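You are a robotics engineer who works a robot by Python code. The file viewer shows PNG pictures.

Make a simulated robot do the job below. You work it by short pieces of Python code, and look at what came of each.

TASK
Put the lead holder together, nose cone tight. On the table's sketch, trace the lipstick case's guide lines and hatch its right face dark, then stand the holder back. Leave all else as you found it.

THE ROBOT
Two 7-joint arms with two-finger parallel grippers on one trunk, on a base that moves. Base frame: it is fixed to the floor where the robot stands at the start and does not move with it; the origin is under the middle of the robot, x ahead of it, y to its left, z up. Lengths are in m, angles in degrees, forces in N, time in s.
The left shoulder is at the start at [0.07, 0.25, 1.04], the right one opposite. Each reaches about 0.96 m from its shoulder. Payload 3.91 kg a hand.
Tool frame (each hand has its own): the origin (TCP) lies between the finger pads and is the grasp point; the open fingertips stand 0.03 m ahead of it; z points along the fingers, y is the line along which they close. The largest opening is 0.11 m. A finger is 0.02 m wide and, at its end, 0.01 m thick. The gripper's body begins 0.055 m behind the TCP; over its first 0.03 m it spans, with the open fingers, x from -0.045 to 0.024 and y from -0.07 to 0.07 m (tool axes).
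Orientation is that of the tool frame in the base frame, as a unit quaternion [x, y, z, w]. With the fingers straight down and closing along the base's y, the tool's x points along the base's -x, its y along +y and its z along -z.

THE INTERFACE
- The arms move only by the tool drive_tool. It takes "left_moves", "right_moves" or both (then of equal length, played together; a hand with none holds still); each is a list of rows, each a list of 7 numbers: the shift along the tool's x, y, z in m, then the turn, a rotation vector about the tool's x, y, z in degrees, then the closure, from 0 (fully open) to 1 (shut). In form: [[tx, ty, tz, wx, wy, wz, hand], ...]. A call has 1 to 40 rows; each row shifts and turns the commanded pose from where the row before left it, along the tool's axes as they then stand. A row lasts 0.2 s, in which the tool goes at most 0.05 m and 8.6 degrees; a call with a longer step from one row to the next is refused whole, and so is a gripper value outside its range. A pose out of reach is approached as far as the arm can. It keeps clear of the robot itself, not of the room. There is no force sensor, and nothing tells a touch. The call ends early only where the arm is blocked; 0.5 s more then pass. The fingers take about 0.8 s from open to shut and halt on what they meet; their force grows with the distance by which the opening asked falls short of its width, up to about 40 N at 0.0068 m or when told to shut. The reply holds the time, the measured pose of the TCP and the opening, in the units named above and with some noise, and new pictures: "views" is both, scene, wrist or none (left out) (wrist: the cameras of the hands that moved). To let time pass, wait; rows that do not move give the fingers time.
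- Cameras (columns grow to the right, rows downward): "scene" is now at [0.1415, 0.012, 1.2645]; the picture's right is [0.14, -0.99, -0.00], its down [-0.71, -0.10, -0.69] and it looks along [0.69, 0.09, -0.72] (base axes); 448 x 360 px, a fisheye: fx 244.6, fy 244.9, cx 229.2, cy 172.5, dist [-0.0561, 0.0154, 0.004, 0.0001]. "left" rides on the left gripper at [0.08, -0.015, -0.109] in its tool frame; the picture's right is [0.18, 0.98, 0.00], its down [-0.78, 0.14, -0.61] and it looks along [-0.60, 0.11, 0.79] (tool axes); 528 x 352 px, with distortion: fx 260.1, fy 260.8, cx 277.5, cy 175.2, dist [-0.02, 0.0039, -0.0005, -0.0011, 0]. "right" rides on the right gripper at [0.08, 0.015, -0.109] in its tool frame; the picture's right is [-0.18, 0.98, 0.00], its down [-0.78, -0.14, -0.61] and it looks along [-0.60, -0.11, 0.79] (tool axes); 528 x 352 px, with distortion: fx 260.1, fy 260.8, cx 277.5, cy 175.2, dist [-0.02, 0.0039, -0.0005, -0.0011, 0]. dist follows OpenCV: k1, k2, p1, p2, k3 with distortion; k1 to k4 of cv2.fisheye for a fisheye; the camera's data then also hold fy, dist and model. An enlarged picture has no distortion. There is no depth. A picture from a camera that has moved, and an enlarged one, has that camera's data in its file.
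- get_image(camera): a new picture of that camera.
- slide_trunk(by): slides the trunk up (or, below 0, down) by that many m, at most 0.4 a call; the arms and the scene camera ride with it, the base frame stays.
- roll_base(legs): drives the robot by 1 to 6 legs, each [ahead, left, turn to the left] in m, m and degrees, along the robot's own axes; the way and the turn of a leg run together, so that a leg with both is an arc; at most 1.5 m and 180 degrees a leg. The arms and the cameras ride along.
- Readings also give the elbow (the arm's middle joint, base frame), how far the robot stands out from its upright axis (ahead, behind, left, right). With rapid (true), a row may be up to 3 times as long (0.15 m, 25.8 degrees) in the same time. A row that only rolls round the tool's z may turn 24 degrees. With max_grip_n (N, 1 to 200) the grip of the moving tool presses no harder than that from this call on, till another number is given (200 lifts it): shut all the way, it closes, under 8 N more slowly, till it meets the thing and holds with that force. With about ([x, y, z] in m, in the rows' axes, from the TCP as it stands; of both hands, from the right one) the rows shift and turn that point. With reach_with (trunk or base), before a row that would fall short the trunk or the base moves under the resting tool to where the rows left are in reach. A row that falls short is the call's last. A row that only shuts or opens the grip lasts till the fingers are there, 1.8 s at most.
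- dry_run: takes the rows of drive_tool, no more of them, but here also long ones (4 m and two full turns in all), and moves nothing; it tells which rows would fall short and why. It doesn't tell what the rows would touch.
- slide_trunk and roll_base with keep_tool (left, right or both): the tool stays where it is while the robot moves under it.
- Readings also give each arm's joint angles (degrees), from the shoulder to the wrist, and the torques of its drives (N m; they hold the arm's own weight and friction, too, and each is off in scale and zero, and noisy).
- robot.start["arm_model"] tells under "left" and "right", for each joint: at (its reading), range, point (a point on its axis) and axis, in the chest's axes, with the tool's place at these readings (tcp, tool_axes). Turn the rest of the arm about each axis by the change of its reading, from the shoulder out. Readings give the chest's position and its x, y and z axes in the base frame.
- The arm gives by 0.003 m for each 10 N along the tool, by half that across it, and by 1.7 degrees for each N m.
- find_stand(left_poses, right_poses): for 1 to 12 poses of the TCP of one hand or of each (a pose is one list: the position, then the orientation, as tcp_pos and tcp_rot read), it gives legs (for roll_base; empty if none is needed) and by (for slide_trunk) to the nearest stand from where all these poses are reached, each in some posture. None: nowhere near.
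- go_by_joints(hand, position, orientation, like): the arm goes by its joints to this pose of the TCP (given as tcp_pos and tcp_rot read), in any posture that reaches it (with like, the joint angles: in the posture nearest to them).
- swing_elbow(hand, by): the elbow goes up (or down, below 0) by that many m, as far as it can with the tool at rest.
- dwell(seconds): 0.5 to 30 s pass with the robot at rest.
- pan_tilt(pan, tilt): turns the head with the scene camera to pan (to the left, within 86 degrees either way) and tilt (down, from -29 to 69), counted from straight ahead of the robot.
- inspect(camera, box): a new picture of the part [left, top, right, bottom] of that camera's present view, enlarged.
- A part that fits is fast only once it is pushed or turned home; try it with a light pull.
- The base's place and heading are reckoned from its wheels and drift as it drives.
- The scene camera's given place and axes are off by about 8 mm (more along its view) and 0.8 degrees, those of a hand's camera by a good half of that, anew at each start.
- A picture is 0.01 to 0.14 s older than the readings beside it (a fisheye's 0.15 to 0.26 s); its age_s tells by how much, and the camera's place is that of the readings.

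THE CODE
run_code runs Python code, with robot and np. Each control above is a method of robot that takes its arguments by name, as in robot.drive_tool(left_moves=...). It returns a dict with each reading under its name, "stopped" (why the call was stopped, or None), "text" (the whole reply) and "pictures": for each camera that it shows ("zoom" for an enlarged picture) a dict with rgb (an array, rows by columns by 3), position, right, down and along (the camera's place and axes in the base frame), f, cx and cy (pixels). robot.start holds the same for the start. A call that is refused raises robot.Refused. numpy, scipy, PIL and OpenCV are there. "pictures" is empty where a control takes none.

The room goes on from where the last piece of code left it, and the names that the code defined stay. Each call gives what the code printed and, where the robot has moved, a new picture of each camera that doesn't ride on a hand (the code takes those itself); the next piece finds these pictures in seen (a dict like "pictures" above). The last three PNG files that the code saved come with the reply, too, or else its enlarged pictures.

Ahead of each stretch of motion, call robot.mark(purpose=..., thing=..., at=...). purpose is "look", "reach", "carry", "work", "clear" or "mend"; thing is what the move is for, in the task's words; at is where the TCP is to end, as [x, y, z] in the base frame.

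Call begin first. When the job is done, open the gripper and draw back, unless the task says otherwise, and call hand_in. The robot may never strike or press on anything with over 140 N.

Request:
begin()

```text
The code runs in /workdir/runs/start0.
time_s: 0.0
left_tcp_pos: [0.5007, 0.268, 0.9777]
left_tcp_rot: [0.0, 1.0, 0.001, 0.0]
left_gripper_width: 0.11
left_joint angles: [81.0, 52.3, -57.5, 115.4, 96.0, -115.2, 62.9]
left_joint torques: [13.23, 1.67, 8.66, -1.86, -0.11, -0.07, -0.06]
left_elbow: [0.3258, 0.5554, 1.0101]
right_tcp_pos: [0.4393, -0.2396, 0.9962]
right_tcp_rot: [0.0, 1.0, 0.001, -0.001]
right_gripper_width: 0.1098
right_joint angles: [84.7, 51.8, -57.3, 124.3, -76.0, 115.2, -105.3]
right_joint torques: [18.72, 0.13, 6.31, -1.34, 0.0, -0.19, -0.02]
right_elbow: [0.3304, -0.5538, 1.0292]
trunk travel left (down, up): [-0.475, 0.465]
robot x, y, heading: [0.001, -0.001, -0.1]
stands out: [0.554, 0.29, 0.639, 0.634]
chest position: [0.0036, -0.0007, 1.0397]
chest axes: [[1.0, 0.0, -0.0035], [0.0, 1.0, -0.0001], [0.0035, 0.0001, 1.0]]
head pan, tilt: [7.8, 45.9]
at 0 s; pictures: scene
```

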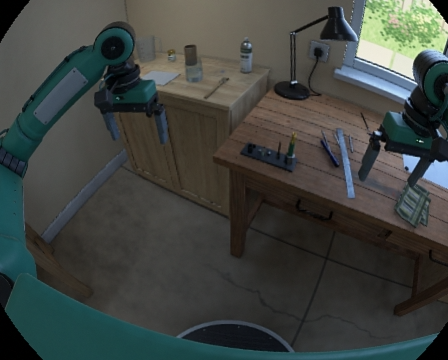

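```python
print(robot.start.keys())
for k,v in robot.start.items():
    if k not in('pictures','text'): print(k,v)
p=robot.start['pictures']['scene']
print({k:v for k,v in p.items() if k!='rgb'})
r=robot.inspect(camera='scene',box=[230,115,330,195])
print(r['text'])
print({k:v for k,v in r['pictures']['zoom'].items() if k!='rgb'})
r=robot.inspect(camera='scene',box=[300,80,448,240])
```

```text
dict_keys(['stopped', 'text', 'time_s', 'left_tcp_pos', 'left_tcp_rot', 'left_gripper_width', 'left_joint angles', 'left_joint torques', 'left_elbow', 'right_tcp_pos', 'right_tcp_rot', 'right_gripper_width', 'right_joint angles', 'right_joint torques', 'right_elbow', 'trunk travel left (down, up)', 'robot x, y, heading', 'stands out', 'chest position', 'chest axes', 'head pan, tilt', 'pictures', 'arm_model'])
stopped None
time_s 0.0
left_tcp_pos [0.5007, 0.268, 0.9777]
left_tcp_rot [0.0, 1.0, 0.001, 0.0]
left_gripper_width 0.11
left_joint angles [81.0, 52.3, -57.5, 115.4, 96.0, -115.2, 62.9]
left_joint torques [13.23, 1.67, 8.66, -1.86, -0.11, -0.07, -0.06]
left_elbow [0.3258, 0.5554, 1.0101]
right_tcp_pos [0.4393, -0.2396, 0.9962]
right_tcp_rot [0.0, 1.0, 0.001, -0.001]
right_gripper_width 0.1098
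right_joint angles [84.7, 51.8, -57.3, 124.3, -76.0, 115.2, -105.3]
right_joint torques [18.72, 0.13, 6.31, -1.34, 0.0, -0.19, -0.02]
right_elbow [0.3304, -0.5538, 1.0292]
trunk travel left (down, up) [-0.475, 0.465]
robot x, y, heading [0.001, -0.001, -0.1]
stands out [0.554, 0.29, 0.639, 0.634]
chest position [0.0036, -0.0007, 1.0397]
chest axes [[1.0, 0.0, -0.0035], [0.0, 1.0, -0.0001], [0.0035, 0.0001, 1.0]]
head pan, tilt [7.8, 45.9]
arm_model {'left': {'at': [81.02, 52.26, -57.48, 115.44, 96.0, -115.2, 62.92], 'range': [[-66.0, 170.0], [-23.0, 147.0], [-147.0, 147.0], [2.0, 144.0], [-164.0, 164.0], [-115.0, 115.0], [-172.0, 172.0]], 'point': [[0.0663, 0.1743, 0.0006], [0.0663, 0.2499, 0.0006], [0.1389, 0.3448, -0.0106], [0.3231, 0.5559, -0.0281], [0.3889, 0.4704, 0.0245], [0.4918, 0.2677, 0.1322], [0.4922, 0.2677, 0.0772]], 'axis': [[0.0, -1.0, -0.0001], [0.1525, -0.0001, 0.9883], [-0.6049, -0.7908, 0.0933], [0.2915, -0.329, -0.8982], [-0.4093, 0.8058, -0.428], [-0.8903, -0.4553, -0.0058], [-0.0062, -0.0005, 1.0]], 'slides': [False, False, False, False, False, False, False], 'tcp': [0.493, 0.2677, -0.0578], 'tool_axes': [[-1.0, -0.0001, -0.0062], [-0.0001, 1.0, 0.0005], [0.0062, 0.0005, -1.0]]}, 'right': {'at': [84.71, 51.79, -57.32, 124.34, -75.97, 115.17, -105.28], 'range': [[-66.0, 170.0], [-23.0, 147.0], [-147.0, 147.0], [2.0, 144.0], [-164.0, 164.0], [-115.0, 115.0], [-172.0, 172.0]], 'point': [[0.0663, -0.1745, 0.0006], [0.0663, -0.2501, 0.0006], [0.1403, -0.3444, -0.006], [0.3269, -0.554, -0.0118], [0.373, -0.4577, 0.0432], [0.4323, -0.238, 0.1506], [0.4327, -0.238, 0.0956]], 'axis': [[0.0, -1.0, -0.0001], [-0.0886, 0.0001, -0.9961], [0.6161, -0.7857, -0.0549], [-0.348, -0.334, 0.876], [0.2359, 0.8731, 0.4266], [-0.9646, 0.2636, -0.006], [0.0062, -0.0001, -1.0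]], 'slides': [False, False, False, False, False, False, False], 'tcp': [0.4335, -0.238, -0.0394], 'tool_axes': [[-1.0, 0.0001, -0.0062], [0.0001, 1.0, -0.0001], [0.0062, -0.0001, -1.0]]}}
{'position': array([0.1415, 0.012 , 1.2645]), 'right': array([ 1.359e-01, -9.907e-01, -4.000e-04]), 'down': array([-0.7136, -0.0976, -0.6937]), 'along': array([ 0.6873,  0.0946, -0.7202]), 'f': 244.6, 'cx': 229.2, 'cy': 172.5, 'fy': 244.9, 'dist': array([-0.0561,  0.0154,  0.004 ,  0.0001]), 'model': 'fisheye', 'age_s': 0.209}
4.08 times; it has an f, cx and cy of its own
{'position': array([0.1415, 0.012 , 1.2645]), 'right': array([ 1.359e-01, -9.907e-01, -4.000e-04]), 'down': array([-0.7136, -0.0976, -0.6937]), 'along': array([ 0.6873,  0.0946, -0.7202]), 'f': 998.2, 'cx': -3.5, 'cy': 302.9, 'age_s': 0.209}
at 0 s; pictures: 002_zoom.png, 003_zoom.png
```

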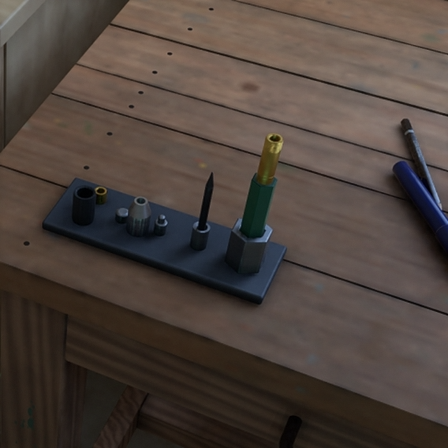

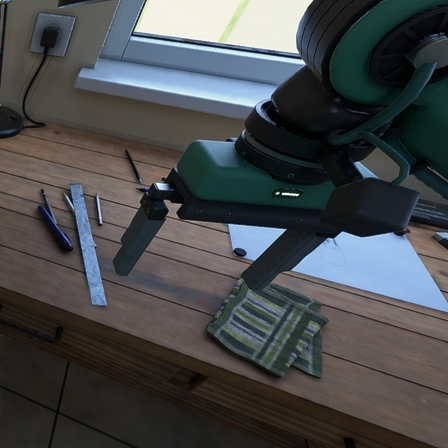

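```python
import cv2
from PIL import Image
def save(p,name):
    Image.fromarray(p['rgb']).save(name)
def meta(p): return {k:v for k,v in p.items() if k!='rgb'}
S0=robot.start['pictures']['scene']
z=robot.inspect(camera='scene',box=[236,128,306,178]); Z0=z['pictures']['zoom']
Image.fromarray(Z0['rgb']).resize((Z0['rgb'].shape[1]*2,Z0['rgb'].shape[0]*2),Image.LANCZOS).save('a.png')
print(meta(Z0),Z0['rgb'].shape)
robot.mark(purpose='look',thing='the table with the sketch',at=[0.439,-0.24,0.996])
r=robot.pan_tilt(pan=-30,tilt=35)
print(r['text'])
S1=r['pictures']['scene']
Image.fromarray(S1['rgb']).resize((896,720),Image.LANCZOS).save('b.png')
```

```text
{'position': array([0.1415, 0.012 , 1.2645]), 'right': array([ 1.359e-01, -9.907e-01, -4.000e-04]), 'down': array([-0.7136, -0.0976, -0.6937]), 'along': array([ 0.6873,  0.0946, -0.7202]), 'f': 1476.4, 'cx': -41.0, 'cy': 348.3, 'age_s': 0.209} (448, 448, 3)
time_s: 1.4
left_tcp_pos: [0.5007, 0.2679, 0.9779]
left_tcp_rot: [0.0, 1.0, 0.001, -0.001]
left_gripper_width: 0.11
left_joint angles: [81.0, 52.2, -57.5, 115.4, 96.0, -115.2, 62.9]
left_joint torques: [13.12, 1.87, 8.64, -1.63, -0.13, -0.07, -0.08]
left_elbow: [0.3258, 0.5554, 1.0101]
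right_tcp_pos: [0.4394, -0.2397, 0.9965]
right_tcp_rot: [0.0, 1.0, 0.001, -0.001]
right_gripper_width: 0.1098
right_joint angles: [84.7, 51.8, -57.3, 124.3, -75.9, 115.2, -105.3]
right_joint torques: [18.54, 0.35, 6.61, -1.19, -0.05, -0.12, 0.02]
right_elbow: [0.3304, -0.5538, 1.0292]
trunk travel left (down, up): [-0.475, 0.465]
robot x, y, heading: [0.001, -0.001, -0.1]
stands out: [0.554, 0.29, 0.639, 0.634]
chest position: [0.0036, -0.0008, 1.0397]
chest axes: [[1.0, 0.0, -0.0035], [0.0, 1.0, 0.0], [0.0035, 0.0, 1.0]]
head pan, tilt: [-30.0, 35.1]
at 1 s; pictures: scene, a.png, b.png
```

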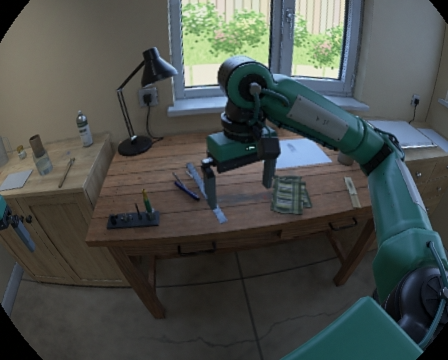

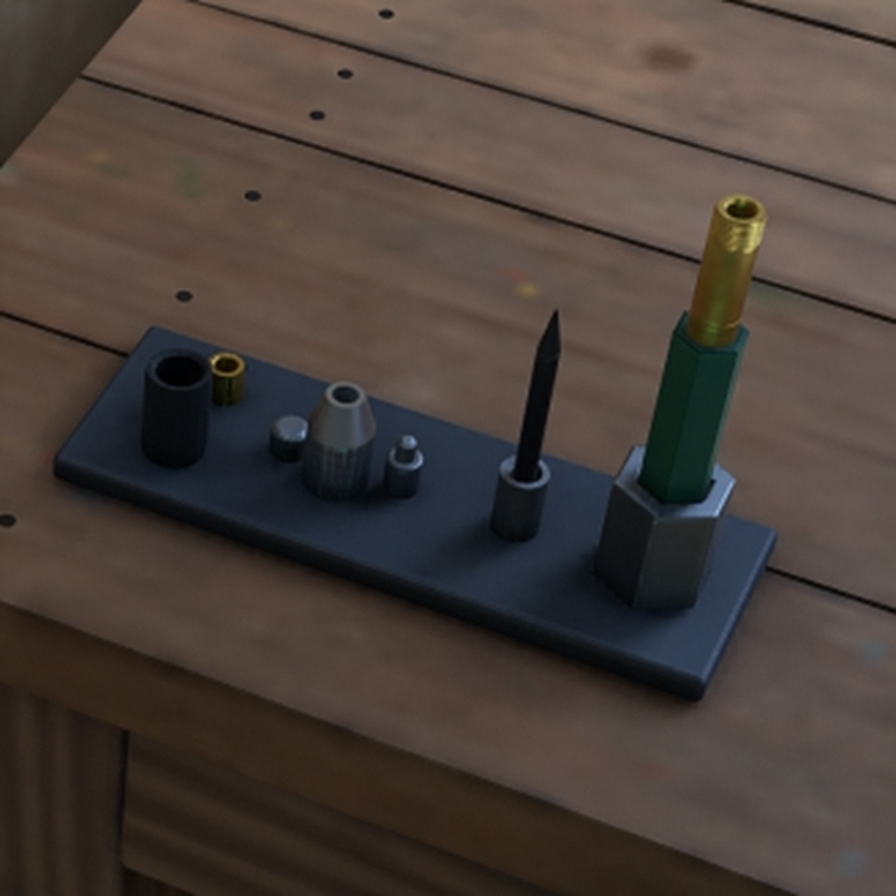

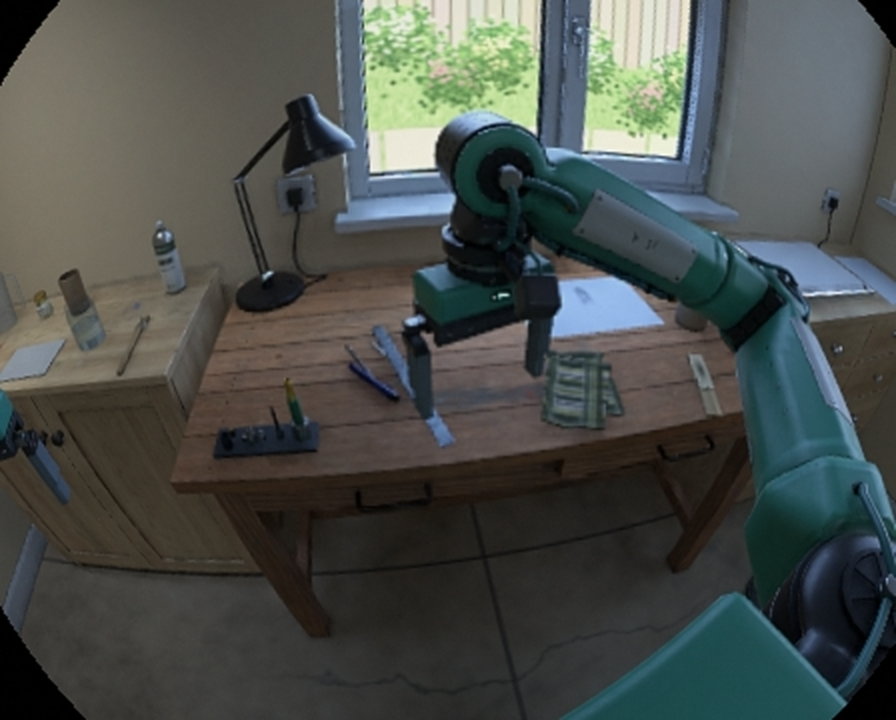

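```python
print(meta(S1))
def big(p,name,s=2):
    im=Image.fromarray(p['rgb']); im.resize((int(im.width*s),int(im.height*s)),Image.LANCZOS).save(name)
R0=robot.get_image(camera='right')['pictures']['right']; big(R0,'a.png'); print(meta(R0))
Z1=robot.inspect(camera='scene',box=[100,180,170,235])['pictures']['zoom']; big(Z1,'b.png'); print(meta(Z1))
Z2=robot.inspect(camera='scene',box=[265,120,345,180])['pictures']['zoom']; big(Z2,'c.png'); print(meta(Z2))
```

```text
{'position': array([ 0.1382, -0.0482,  1.282 ]), 'right': array([-0.4994, -0.8664,  0.0018]), 'down': array([-0.5006,  0.2868, -0.8168]), 'along': array([ 0.7071, -0.4088, -0.5769]), 'f': 244.6, 'cx': 229.2, 'cy': 172.5, 'fy': 244.9, 'dist': array([-0.0561,  0.0154,  0.004 ,  0.0001]), 'model': 'fisheye', 'age_s': 0.211}
{'position': array([ 0.3589, -0.2233,  1.1057]), 'right': array([1.773e-01, 9.842e-01, 2.000e-04]), 'down': array([ 0.777 , -0.1401,  0.6137]), 'along': array([ 0.604 , -0.1087, -0.7895]), 'f': 260.1, 'cx': 277.5, 'cy': 175.2, 'fy': 260.8, 'dist': array([-0.02  ,  0.0039, -0.0005, -0.0011,  0.    ]), 'model': 'radial', 'age_s': 0.041}
{'position': array([ 0.1382, -0.0482,  1.282 ]), 'right': array([-0.4994, -0.8664,  0.0018]), 'down': array([-0.5006,  0.2868, -0.8168]), 'along': array([ 0.7071, -0.4088, -0.5769]), 'f': 1228.1, 'cx': 751.9, 'cy': 22.9, 'age_s': 0.211}
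{'position': array([ 0.1382, -0.0482,  1.282 ]), 'right': array([-0.4994, -0.8664,  0.0018]), 'down': array([-0.5006,  0.2868, -0.8168]), 'along': array([ 0.7071, -0.4088, -0.5769]), 'f': 1171.3, 'cx': -173.1, 'cy': 344.5, 'age_s': 0.211}
at 1 s; pictures: a.png, b.png, c.png
```

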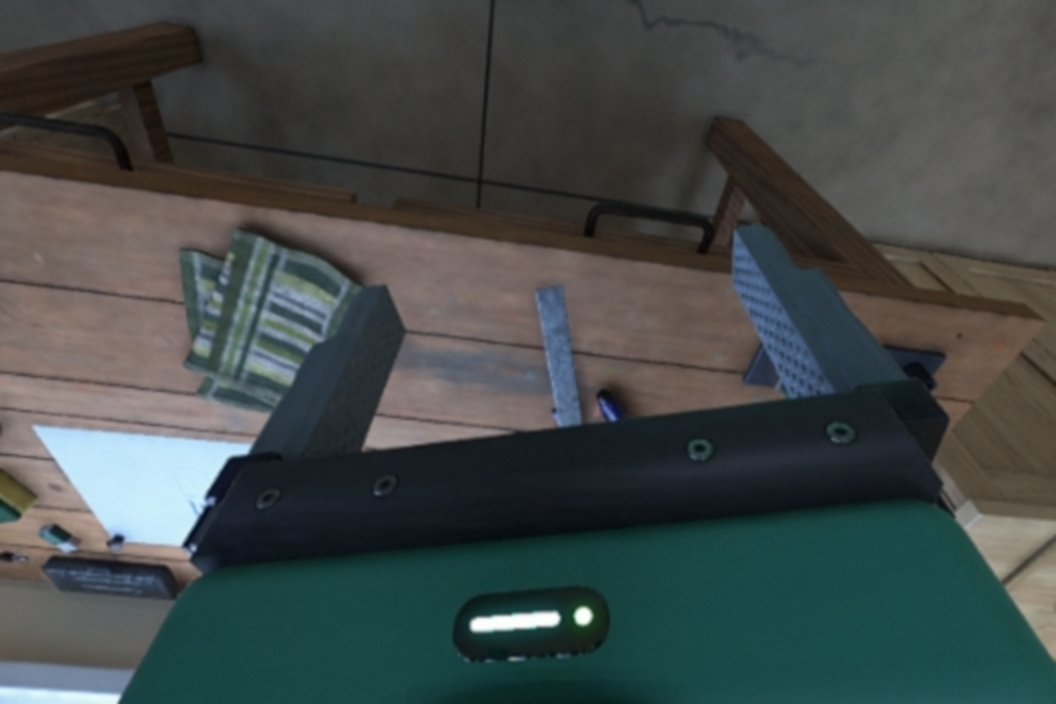

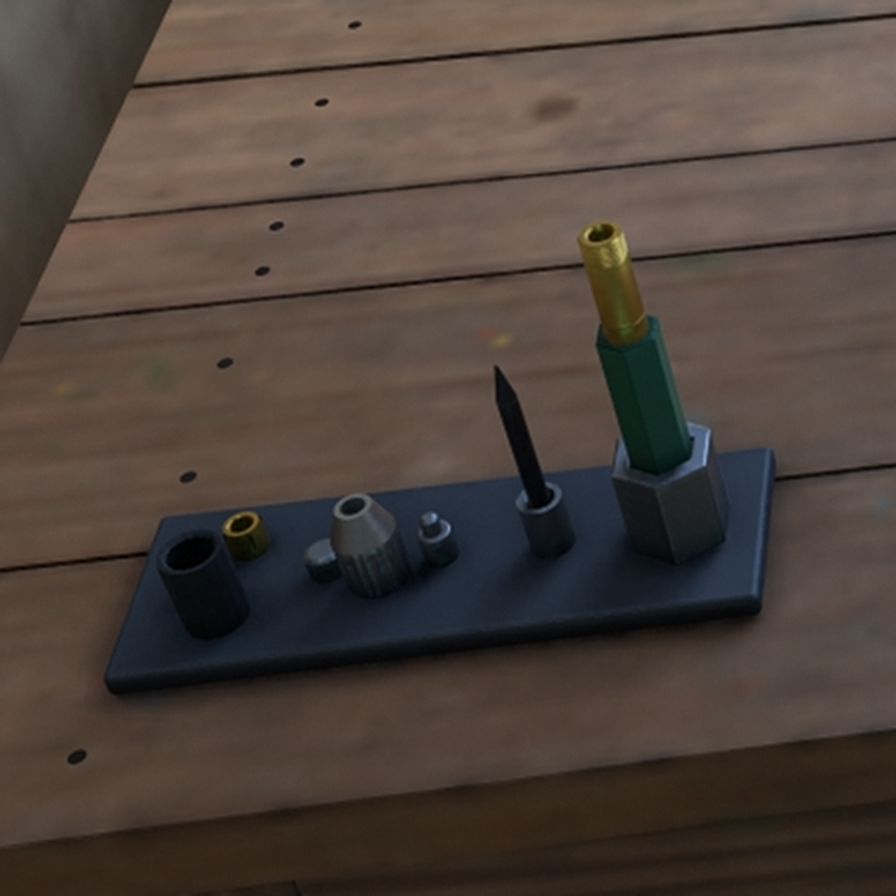

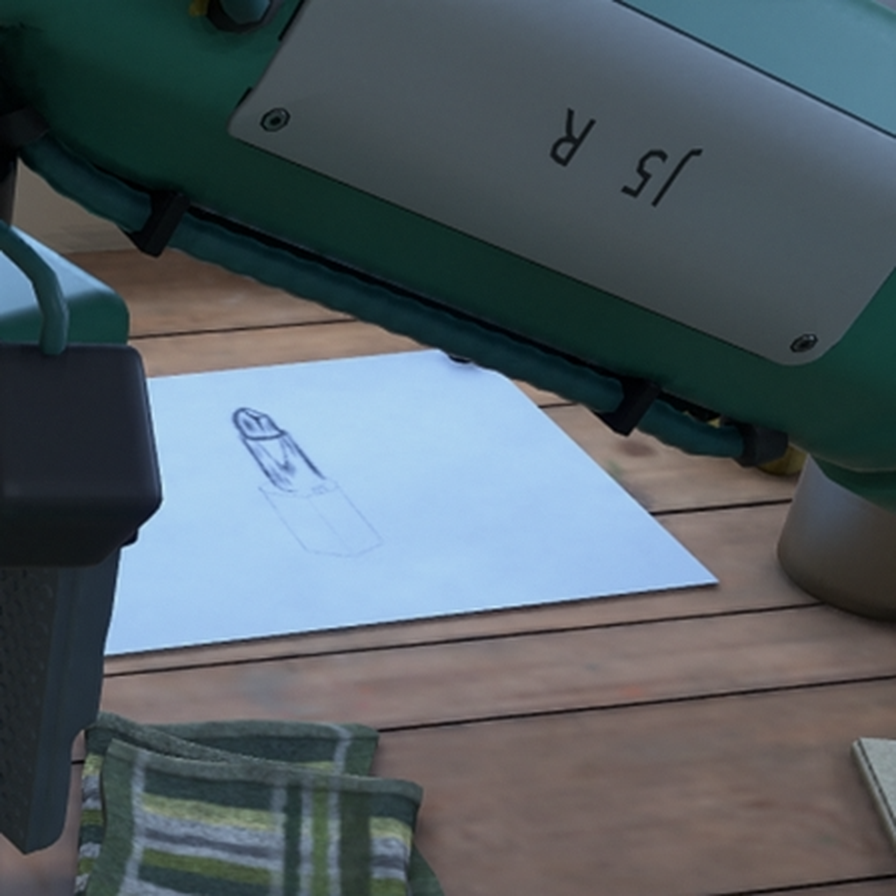

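```python
from scipy.spatial.transform import Rotation as Rot
def ray(p,u,v):
    f=p['f']; fy=p.get('fy',f); K=np.array([[f,0,p['cx']],[0,fy,p['cy']],[0,0,1.]])
    pt=np.array([[[u,v]]],float)
    if p.get('model')=='fisheye': x,y=cv2.fisheye.undistortPoints(pt,K,np.array(p['dist'],float))[0,0]
    elif p.get('dist') is not None: x,y=cv2.undistortPoints(pt,K,np.array(p['dist'],float))[0,0]
    else: x,y=(u-p['cx'])/f,(v-p['cy'])/fy
    d=x*np.array(p['right'])+y*np.array(p['down'])+np.array(p['along'])
    return np.array(p['position'],float),d/np.linalg.norm(d)
def rayb(p,u,v,s=2): return ray(p,(u+.5)/s-.5,(v+.5)/s-.5)
def onz(r,z):
    o,d=r; return o+d*(z-o[2])/d[2]
def tri(*rs):
    A=np.zeros((3,3));b=np.zeros(3)
    for o,d in rs:
        M=np.eye(3)-np.outer(d,d);A+=M;b+=M@o
    x=np.linalg.solve(A,b)
    return x,[round(float(np.linalg.norm(np.cross(x-o,d))),4) for o,d in rs]
def proj(p,X):
    X=np.atleast_2d(X)-np.array(p['position'])
    c=np.stack([X@np.array(p['right']),X@np.array(p['down']),X@np.array(p['along'])],1)
    f=p['f']; fy=p.get('fy',f); K=np.array([[f,0,p['cx']],[0,fy,p['cy']],[0,0,1.]])
    if p.get('model')=='fisheye': return cv2.fisheye.projectPoints(c[None],np.zeros(3),np.zeros(3),K,np.array(p['dist'],float))[0][0]
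    d=np.array(p['dist'],float) if p.get('dist') is not None else np.zeros(5)
    return cv2.projectPoints(c,np.zeros(3),np.zeros(3),K,d)[0][:,0]
np.set_printoptions(precision=4,suppress=True)
print(tri(rayb(R0,1043,319),rayb(S1,171,484)))
print(tri(rayb(R0,550,288),rayb(S1,446,443)))
print(tri(rayb(R0,33,425),rayb(Z2,718,582)))
print(tri(rayb(R0,945,353),rayb(Z1,108,680),rayb(Z0,55,462)))
print(tri(rayb(Z1,600,234),rayb(Z0,741,208)))
print(tri(rayb(Z1,497,367),rayb(Z0,556,311)))
print(tri(rayb(Z1,77,757),rayb(Z0,6,521),rayb(R0,960,336)))
L0=robot.get_image(camera='left')['pictures']['left']; big(L0,'a.png'); print(meta(L0))
```

```text
(array([0.6716, 0.1345, 0.7594]), [0.007, 0.007])
(array([ 0.5361, -0.2588,  0.805 ]), [0.0001, 0.0001])
(array([ 0.7328, -1.0113,  0.6315]), [0.0124, 0.0124])
(array([0.6843, 0.0519, 0.7758]), [0.0106, 0.0048, 0.0059])
(array([ 0.6577, -0.0894,  0.893 ]), [0.0008, 0.0008])
(array([ 0.6737, -0.0582,  0.8499]), [0.0007, 0.0007])
(array([0.6702, 0.0626, 0.7693]), [0.0033, 0.0046, 0.008])
{'position': array([0.4187, 0.2539, 1.0859]), 'right': array([-0.1778,  0.9841,  0.0005]), 'down': array([0.7771, 0.1401, 0.6137]), 'along': array([ 0.6038,  0.1095, -0.7896]), 'f': 260.1, 'cx': 277.5, 'cy': 175.2, 'fy': 260.8, 'dist': array([-0.02  ,  0.0039, -0.0005, -0.0011,  0.    ]), 'model': 'radial', 'age_s': 0.024}
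at 1 s; pictures: a.png
```

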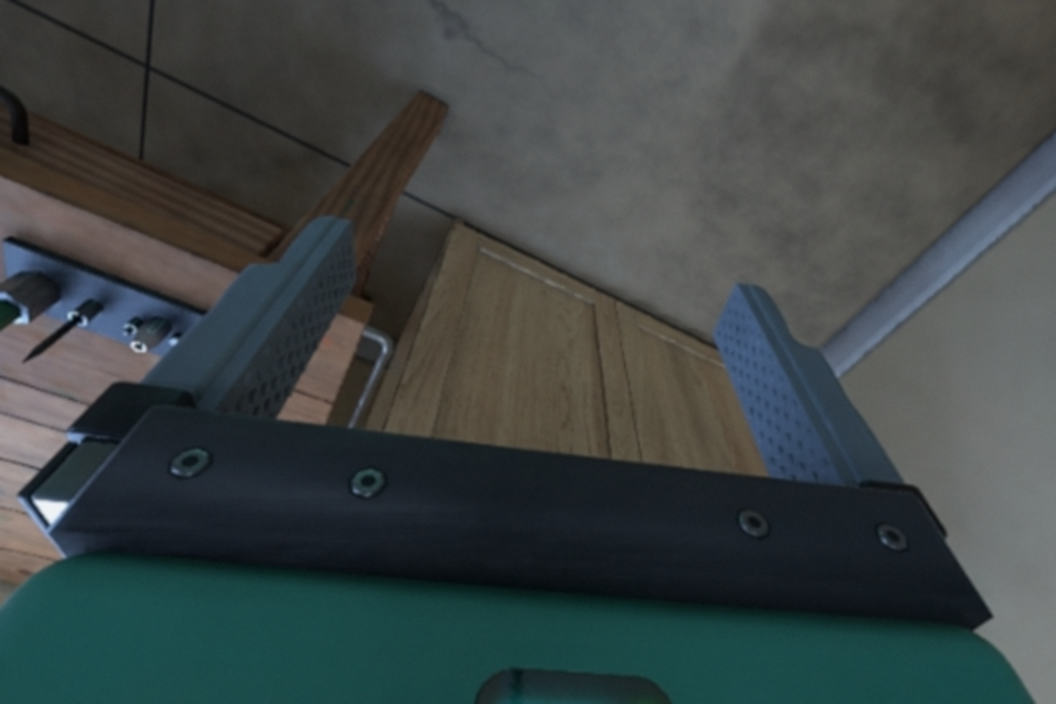

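```python
ZL=robot.inspect(camera='left',box=[0,105,110,195])['pictures']['zoom']; big(ZL,'a.png'); print(meta(ZL),ZL['rgb'].shape)
Z3=robot.inspect(camera='scene',box=[104,203,140,232])['pictures']['zoom']; big(Z3,'b.png'); print(meta(Z3))
Z4=robot.inspect(camera='scene',box=[128,184,168,230])['pictures']['zoom']; big(Z4,'c.png'); print(meta(Z4))
```

```text
{'position': array([0.4187, 0.2539, 1.0859]), 'right': array([-0.1778,  0.9841,  0.0005]), 'down': array([0.7771, 0.1401, 0.6137]), 'along': array([ 0.6038,  0.1095, -0.7896]), 'f': 1009.9, 'cx': 1101.0, 'cy': 275.5, 'age_s': 0.024} (354, 528, 3)
{'position': array([ 0.1382, -0.0482,  1.282 ]), 'right': array([-0.4994, -0.8664,  0.0018]), 'down': array([-0.5006,  0.2868, -0.8168]), 'along': array([ 0.7071, -0.4088, -0.5769]), 'f': 1671.2, 'cx': 1038.0, 'cy': -119.4, 'age_s': 0.211}
{'position': array([ 0.1382, -0.0482,  1.282 ]), 'right': array([-0.4994, -0.8664,  0.0018]), 'down': array([-0.5006,  0.2868, -0.8168]), 'along': array([ 0.7071, -0.4088, -0.5769]), 'f': 1671.2, 'cx': 817.7, 'cy': -32.1, 'age_s': 0.211}
at 1 s; pictures: a.png, b.png, c.png
```

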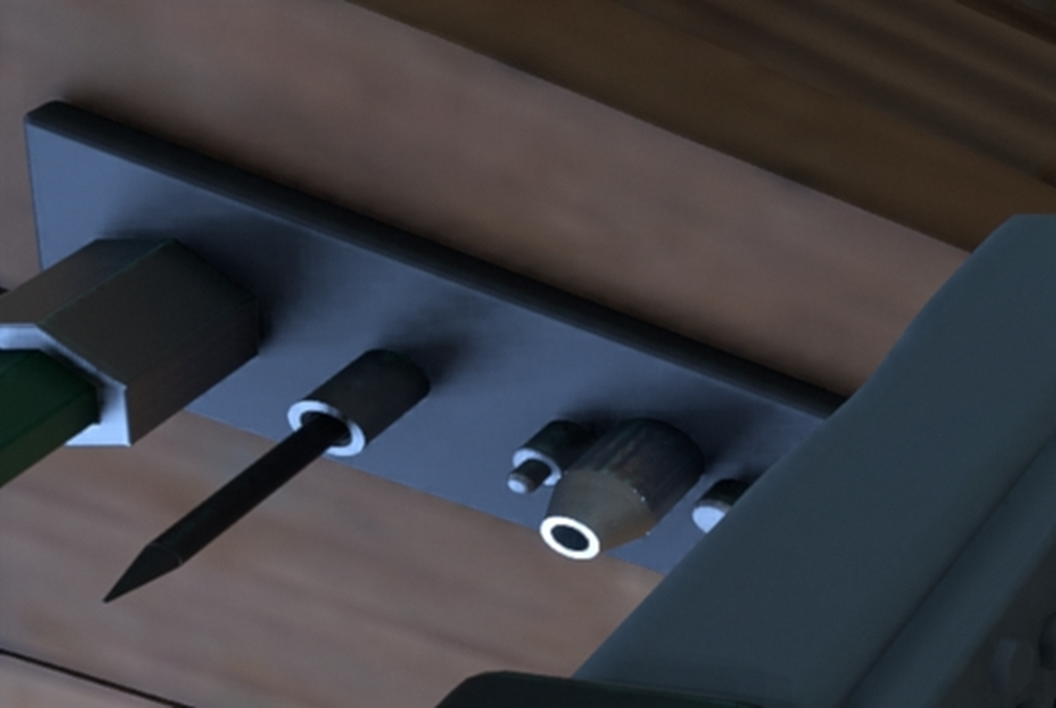

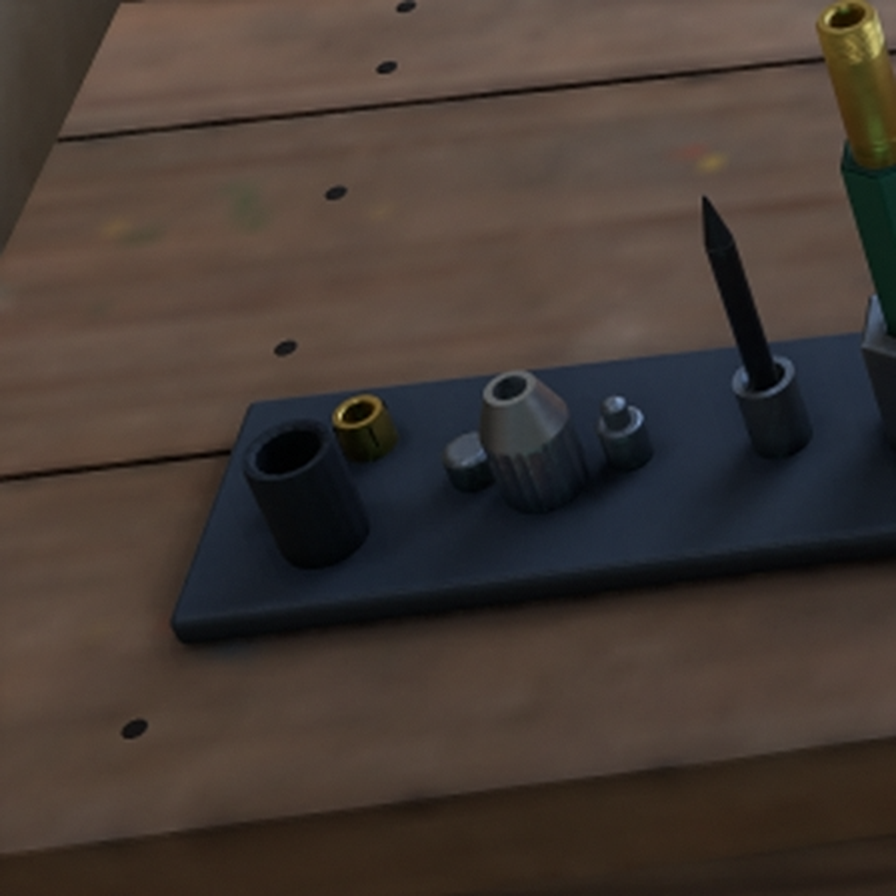

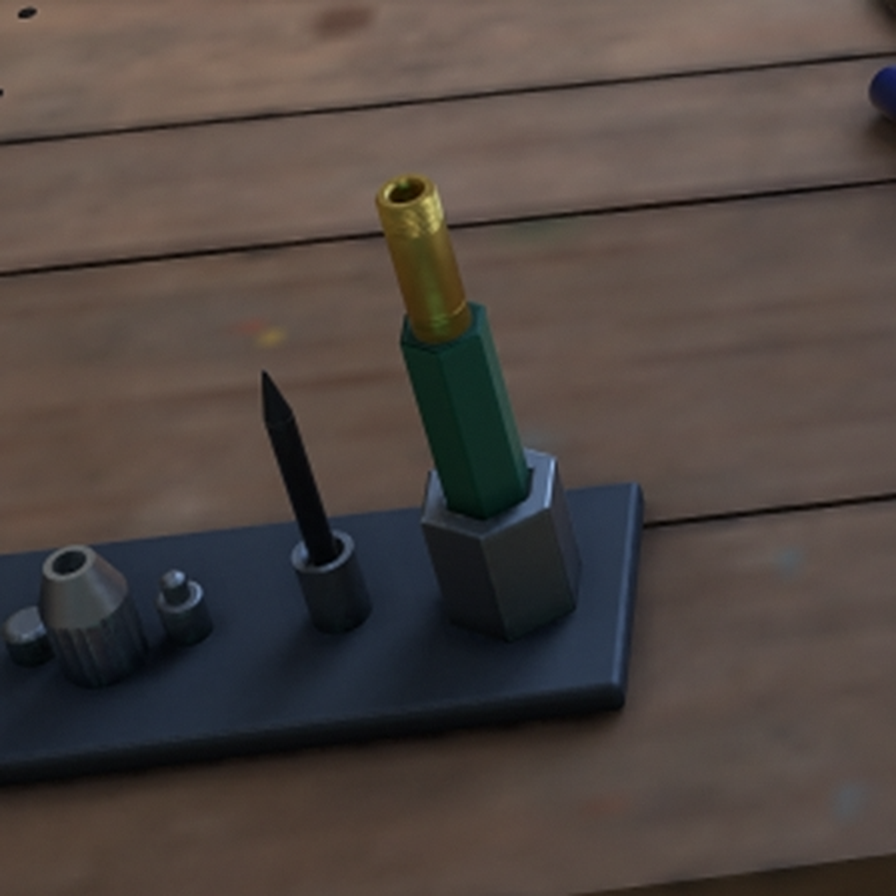

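```python
print('lead tip',tri(rayb(ZL,105,601),rayb(Z4,264,371),rayb(Z0,556,311)))
print('cone top',tri(rayb(ZL,570,537),rayb(Z4,68,562),rayb(Z0,344,394)))
print('stud top',tri(rayb(ZL,520,484),rayb(Z4,173,579),rayb(Z0,407,441)))
print('dome',tri(rayb(ZL,710,515),rayb(Z3,466,448),rayb(Z0,289,427)))
print('plate FR',tri(rayb(ZL,28,120),rayb(Z4,620,686),rayb(Z0,704,683)))
print('lead cup',tri(rayb(ZL,326,428),rayb(Z4,323,552),rayb(Z0,523,473)))
print('corner',tri(rayb(L0,366,322),rayb(S1,171,484)))
for z in (0.77,0.78):
  print(z)
  for n,r in dict(FL=rayb(Z3,175,625),BL=rayb(Z3,251,403),FR=rayb(Z4,620,686),BR=rayb(Z4,640,485),sleeve=rayb(Z3,324,536),collet=rayb(Z3,370,443),dome=rayb(Z3,474,473),cone=rayb(Z3,545,478),stud=rayb(Z3,630,451),cup=rayb(Z3,780,434),hex=rayb(Z4,512,580),
     tFL=rayb(S1,171,484),tFR=rayb(S1,745,412),pFR=rayb(Z2,718,582),pBR=rayb(Z2,470,348),sk=rayb(Z2,320,520),lamp=rayb(S1,268,293)).items(): print(n,onz(r,z))
```

```text
lead tip (array([ 0.7004, -0.0598,  0.8248]), [0.0068, 0.0028, 0.0047])
cone top (array([ 0.7112, -0.0139,  0.7842]), [0.008, 0.003, 0.0053])
stud top (array([ 0.7112, -0.031 ,  0.7707]), [0.0079, 0.0028, 0.0054])
dome (array([ 0.7192, -0.0017,  0.7648]), [0.0088, 0.0035, 0.0055])
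plate FR (array([ 0.6521, -0.1047,  0.7551]), [0.0066, 0.0024, 0.0046])
lead cup (array([ 0.7   , -0.0595,  0.774 ]), [0.0073, 0.0028, 0.0048])
corner (array([0.6872, 0.1434, 0.7441]), [0.0075, 0.0075])
0.77
FL [0.6976 0.0545 0.77  ]
BL [0.7542 0.035  0.77  ]
FR [ 0.6407 -0.1028  0.77  ]
BR [ 0.695  -0.1227  0.77  ]
sleeve [0.7075 0.0265 0.77  ]
collet [0.7298 0.0151 0.77  ]
dome [ 0.7104 -0.0021  0.77  ]
cone [ 0.7018 -0.0144  0.77  ]
stud [ 0.7009 -0.0308  0.77  ]
cup [ 0.6904 -0.0586  0.77  ]
hex [ 0.6807 -0.0916  0.77  ]
tFL [0.6705 0.1337 0.77  ]
tFR [ 0.3461 -0.7418  0.77  ]
pFR [ 0.6167 -0.8233  0.77  ]
pBR [ 0.817  -0.8907  0.77  ]
sk [ 0.7335 -0.717   0.77  ]
lamp [ 1.1672 -0.133   0.77  ]
0.78
FL [0.6867 0.0525 0.78  ]
BL [0.7422 0.0334 0.78  ]
FR [ 0.6309 -0.1017  0.78  ]
BR [ 0.6841 -0.1213  0.78  ]
sleeve [0.6964 0.025  0.78  ]
collet [0.7182 0.0139 0.78  ]
dome [ 0.6993 -0.003   0.78  ]
cone [ 0.6908 -0.0151  0.78  ]
stud [ 0.6899 -0.0312  0.78  ]
cup [ 0.6796 -0.0584  0.78  ]
hex [ 0.6701 -0.0907  0.78  ]
tFL [0.6602 0.1301 0.78  ]
tFR [ 0.3421 -0.7282  0.78  ]
pFR [ 0.6073 -0.8082  0.78  ]
pBR [ 0.8038 -0.8742  0.78  ]
sk [ 0.7218 -0.704   0.78  ]
lamp [ 1.1471 -0.1314  0.78  ]
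at 1 s; pictures: none, as the robot has not moved
```

```python
AM=robot.start['arm_model']
def fk(h,q):
    m=AM[h]; T=np.eye(4); pts=[]
    for i in range(7):
        a=np.array(m['axis'][i]);a=a/np.linalg.norm(a);p=np.array(m['point'][i])
        R=Rot.from_rotvec(a*np.radians(q[i]-m['at'][i])).as_matrix()
        M=np.eye(4);M[:3,:3]=R;M[:3,3]=p-R@p
        pts.append(T[:3,:3]@p+T[:3,3]); T=T@M
    return T[:3,:3]@np.array(m['tcp'])+T[:3,3], T[:3,:3]@np.array(m['tool_axes']).T, np.array(pts)
from scipy.optimize import least_squares
def ik(h,p,R,q0=None,w=0.0003):
    m=AM[h]; q0=np.array(m['at'] if q0 is None else q0,float); rg=np.array(m['range'])
    q0=np.clip(q0,rg[:,0]+1,rg[:,1]-1)
    def f(q):
        a,b,_=fk(h,q); return np.r_[(a-p)*10,Rot.from_matrix(b@R.T).as_rotvec(),w*(q-q0)*0.1]
    s=least_squares(f,q0,bounds=(rg[:,0],rg[:,1])); return s.x.round(0),round(np.linalg.norm(s.fun[:6]),4),fk(h,s.x)[2][3]
def Rz(a): return Rot.from_euler('z',a,degrees=True).as_matrix()
def Ry(a): return Rot.from_euler('y',a,degrees=True).as_matrix()
def Rx(a): return Rot.from_euler('x',a,degrees=True).as_matrix()
DOWN=np.diag([-1.,1,-1])
zt=0.75
a=onz(rayb(S1,171,484),zt); b=onz(rayb(S1,745,412),zt); print(a,b,np.degrees(np.arctan2(*(a-b)[:2])))
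TH=-20.3; Tt=Rz(TH).T
for n,r,z in [('corner',rayb(S1,171,484),zt),('hex',rayb(Z4,512,580),.756),('sleeve',rayb(Z3,324,536),.756),('sk',rayb(Z2,320,520),zt),('pFR',rayb(Z2,718,582),zt),('lamp',rayb(S1,268,293),zt),('cup',rayb(S1,690,322),zt),('basefront',ray(S0,236,321),0.25),('cab',ray(S0,230,216),0.0)]: print(n,Tt@onz(r,z))
B=np.array([0.23,-0.12,1.04])
for n,h,P,R in [('sleeve','left',[0.67,0.275,0.80],DOWN),('top','left',[0.688,0.152,0.95],DOWN),('draw','right',[0.967,-0.433,0.85],DOWN),('draw15','right',[0.94,-0.433,0.85],Ry(-15)@DOWN),
   ('hoL','left',[0.70,-0.06,0.98],Rx(-90)@DOWN),('hoR','right',[0.70,-0.18,0.98],Rx(90)@DOWN),
   ('hoL2','left',[0.70,-0.06,0.98],Rx(-90)@Rz(-90)@DOWN),('hoR2','right',[0.70,-0.18,0.98],Rx(90)@Rz(90)@DOWN)]:
    print(n,R[:,2],R[:,0],ik(h,np.array(P)-B,R))
```

```text
[0.6913 0.1408 0.75  ] [ 0.3542 -0.7689  0.75  ] 20.334376479785366
corner [0.5996 0.3719 0.75  ]
hex [0.6845 0.1543 0.756 ]
sleeve [0.6683 0.2776 0.756 ]
sk [ 0.9675 -0.4345  0.75  ]
pFR [ 0.892  -0.5801  0.75  ]
lamp [1.1797 0.291  0.75  ]
cup [ 0.893  -0.6506  0.75  ]
basefront [0.275  0.1082 0.25  ]
cab [0.8754 0.4543 0.    ]
sleeve [ 0.  0. -1.] [-1.  0.  0.] (array([ 63.,  78., -68., 123.,  83., -89.,  44.]), np.float64(0.0), array([ 0.1599,  0.6373, -0.0391]))
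top [ 0.  0. -1.] [-1.  0.  0.] (array([  77.,   57.,  -58.,  123.,   96., -112.,   65.]), np.float64(0.0), array([ 0.2966,  0.5751, -0.0391]))
draw [ 0.  0. -1.] [-1.  0.  0.] (array([  82.,   35.,  -74.,   64., -101.,   97., -153.]), np.float64(0.0), array([ 0.4016, -0.4652, -0.0411]))
draw15 [ 0.2588  0.     -0.9659] [-0.9659  0.     -0.2588] (array([  78.,   45.,  -72.,   84., -109.,   86., -143.]), np.float64(0.0), array([ 0.3572, -0.5196, -0.0558]))
hoL [ 0. -1. -0.] [-1.  0.  0.] (array([ 30.,  31., -23., 122., 108., -56.,  51.]), np.float64(0.0), array([ 0.2579,  0.4498, -0.2888]))
hoR [ 0.  1. -0.] [-1.  0.  0.] (array([  31.,   32.,  -24.,  122.,  -71.,   55., -130.]), np.float64(0.0), array([ 0.2585, -0.455 , -0.2849]))
hoL2 [ 0. -1. -0.] [-0.  0. -1.] (array([ 27.,  21., -15., 122., 102., -67., -36.]), np.float64(0.0), array([ 0.2526,  0.3915, -0.3244]))
hoR2 [ 0.  1. -0.] [-0. -0. -1.] (array([  96.,   56., -107.,  122., -158.,  -27., -118.]), np.float64(0.0), array([ 0.3042, -0.5717,  0.0196]))
at 1 s; pictures: none, as the robot has not moved
```

```python
tgt=Rz(TH)@np.array([0.23,-0.12,0]); leg=Rz(-TH/2)@tgt/0.995
print(tgt,leg)
robot.mark(purpose='reach',thing='the lead holder parts on the table',at=list(map(float,tgt+Rz(TH)@np.array([0.5,0.268,0.978]))))
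r=robot.roll_base(legs=[[float(leg[0]),float(leg[1]),TH]])
print(r['text'])
r=robot.pan_tilt(pan=35,tilt=48)
S2=r['pictures']['scene']; big(S2,'a.png'); print(meta(S2))
L1=robot.get_image(camera='left')['pictures']['left']; big(L1,'b.png')
R1=robot.get_image(camera='right')['pictures']['right']; big(R1,'c.png')
ST=r
```

```text
[ 0.1741 -0.1923  0.    ] [ 0.2063 -0.1595  0.    ]
time_s: 3.7
left_tcp_pos: [0.7357, -0.1105, 0.9774]
left_tcp_rot: [0.174, 0.985, 0.001, -0.001]
left_gripper_width: 0.11
left_joint angles: [81.0, 52.2, -57.5, 115.4, 96.0, -115.2, 62.9]
left_joint torques: [13.37, 1.83, 8.27, -1.41, 0.02, -0.12, -0.02]
left_elbow: [0.6703, 0.2194, 1.009]
right_tcp_pos: [0.5057, -0.5652, 0.9973]
right_tcp_rot: [0.174, 0.985, 0.0, -0.001]
right_gripper_width: 0.1098
right_joint angles: [84.7, 51.8, -57.3, 124.3, -75.9, 115.2, -105.3]
right_joint torques: [18.81, -0.31, 6.58, -1.12, 0.12, -0.18, 0.03]
right_elbow: [0.2964, -0.8241, 1.029]
trunk travel left (down, up): [-0.475, 0.465]
robot x, y, heading: [0.1717, -0.1917, -19.9]
stands out: [0.555, 0.29, 0.639, 0.635]
chest position: [0.1765, -0.191, 1.0397]
chest axes: [[0.9395, -0.3424, -0.0039], [0.3424, 0.9396, 0.0003], [0.0036, -0.0017, 1.0]]
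head pan, tilt: [-30.0, 35.1]
{'position': array([ 0.3072, -0.1868,  1.2614]), 'right': array([ 0.2571, -0.9664, -0.002 ]), 'down': array([-0.7201, -0.1902, -0.6673]), 'along': array([ 0.6445,  0.173 , -0.7448]), 'f': 244.6, 'cx': 229.2, 'cy': 172.5, 'fy': 244.9, 'dist': array([-0.0561,  0.0154,  0.004 ,  0.0001]), 'model': 'fisheye', 'age_s': 0.209}
at 5 s; pictures: scene, a.png, b.png, c.png
```

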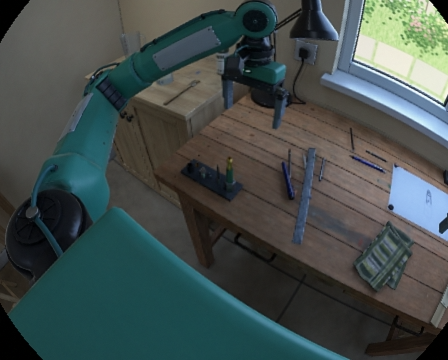

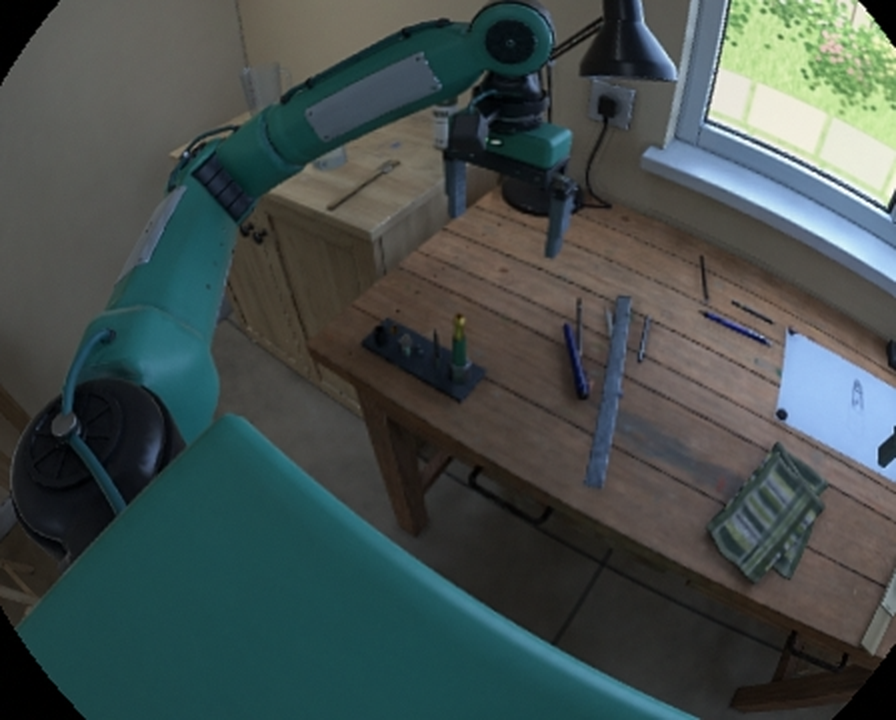

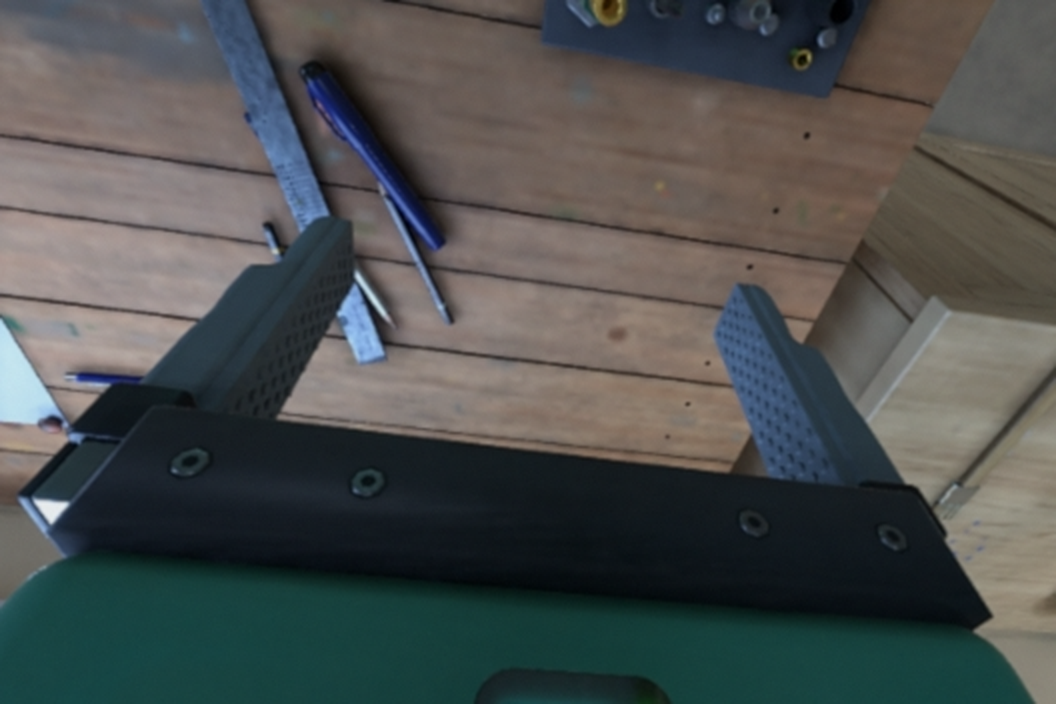

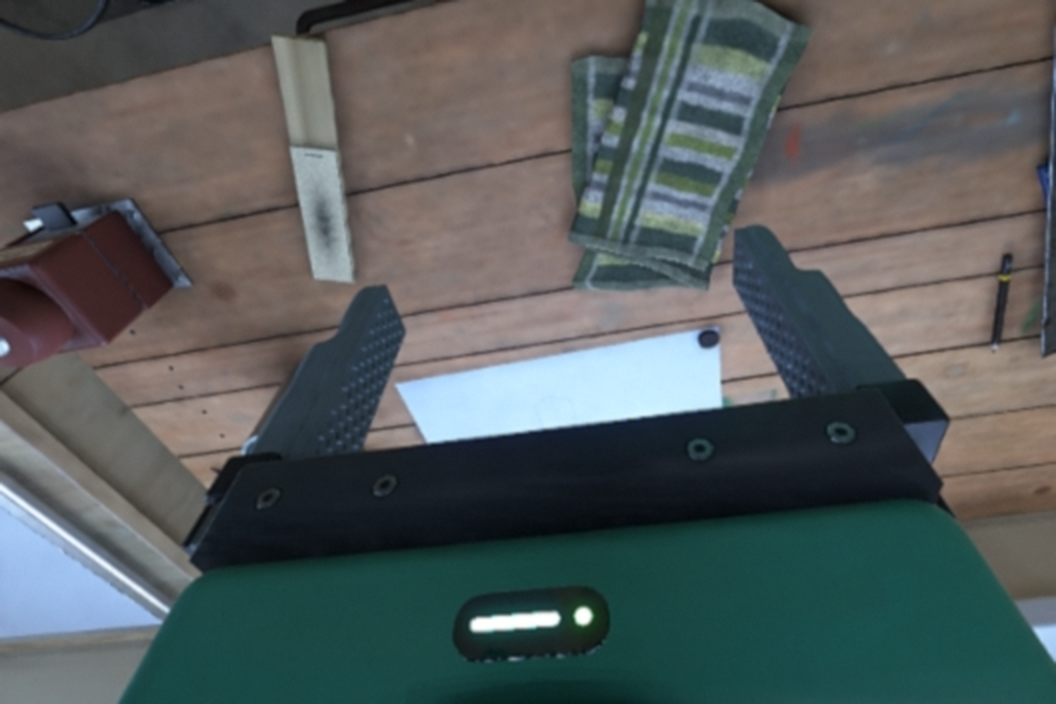

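```python
def zoom(cam,box,name=None,s=2):
    p=robot.inspect(camera=cam,box=[int(round(x)) for x in box])['pictures']['zoom']
    if name: big(p,name,s)
    return p
g=robot.get_image(camera='left'); print(g.keys(), g['text'])
ZL1=zoom('left',[340,0,445,60],'a.png'); print(meta(ZL1))
ZL1b=zoom('left',[265,0,350,50],'b.png'); print(meta(ZL1b))
Z5=zoom('scene',[178,148,246,206],'c.png'); print(meta(Z5))
for i in range(4): print(meta(robot.get_image(camera='left')['pictures']['left']))
```

```text
dict_keys(['stopped', 'text', 'taken', 'pictures']) taken
{'position': array([ 0.6534, -0.0948,  1.0879]), 'right': array([0.1706, 0.9853, 0.0012]), 'down': array([ 0.7779, -0.1355,  0.6136]), 'along': array([ 0.6048, -0.1038, -0.7896]), 'f': 1276.9, 'cx': -308.7, 'cy': 895.7, 'age_s': 0.023}
{'position': array([ 0.6534, -0.0948,  1.0879]), 'right': array([0.1706, 0.9853, 0.0012]), 'down': array([ 0.7779, -0.1355,  0.6136]), 'along': array([ 0.6048, -0.1038, -0.7896]), 'f': 1599.7, 'cx': 76.4, 'cy': 1104.8, 'age_s': 0.023}
{'position': array([ 0.3072, -0.1868,  1.2614]), 'right': array([ 0.2571, -0.9664, -0.002 ]), 'down': array([-0.7201, -0.1902, -0.6673]), 'along': array([ 0.6445,  0.173 , -0.7448]), 'f': 1580.0, 'cx': 338.6, 'cy': 193.7, 'age_s': 0.209}
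{'position': array([ 0.6534, -0.0948,  1.0879]), 'right': array([0.1706, 0.9853, 0.0012]), 'down': array([ 0.7779, -0.1355,  0.6136]), 'along': array([ 0.6048, -0.1038, -0.7896]), 'f': 260.1, 'cx': 277.5, 'cy': 175.2, 'fy': 260.8, 'dist': array([-0.02  ,  0.0039, -0.0005, -0.0011,  0.    ]), 'model': 'radial', 'age_s': 0.023}
{'position': array([ 0.6534, -0.0948,  1.0879]), 'right': array([0.1706, 0.9853, 0.0012]), 'down': array([ 0.7779, -0.1355,  0.6136]), 'along': array([ 0.6048, -0.1038, -0.7896]), 'f': 260.1, 'cx': 277.5, 'cy': 175.2, 'fy': 260.8, 'dist': array([-0.02  ,  0.0039, -0.0005, -0.0011,  0.    ]), 'model': 'radial', 'age_s': 0.023}
{'position': array([ 0.6534, -0.0948,  1.0879]), 'right': array([0.1706, 0.9853, 0.0012]), 'down': array([ 0.7779, -0.1355,  0.6136]), 'along': array([ 0.6048, -0.1038, -0.7896]), 'f': 260.1, 'cx': 277.5, 'cy': 175.2, 'fy': 260.8, 'dist': array([-0.02  ,  0.0039, -0.0005, -0.0011,  0.    ]), 'model': 'radial', 'age_s': 0.023}
{'position': array([ 0.6534, -0.0948,  1.0879]), 'right': array([0.1706, 0.9853, 0.0012]), 'down': array([ 0.7779, -0.1355,  0.6136]), 'along': array([ 0.6048, -0.1038, -0.7896]), 'f': 260.1, 'cx': 277.5, 'cy': 175.2, 'fy': 260.8, 'dist': array([-0.02  ,  0.0039, -0.0005, -0.0011,  0.    ]), 'model': 'radial', 'age_s': 0.023}
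at 5 s; pictures: a.png, b.png, c.png
```

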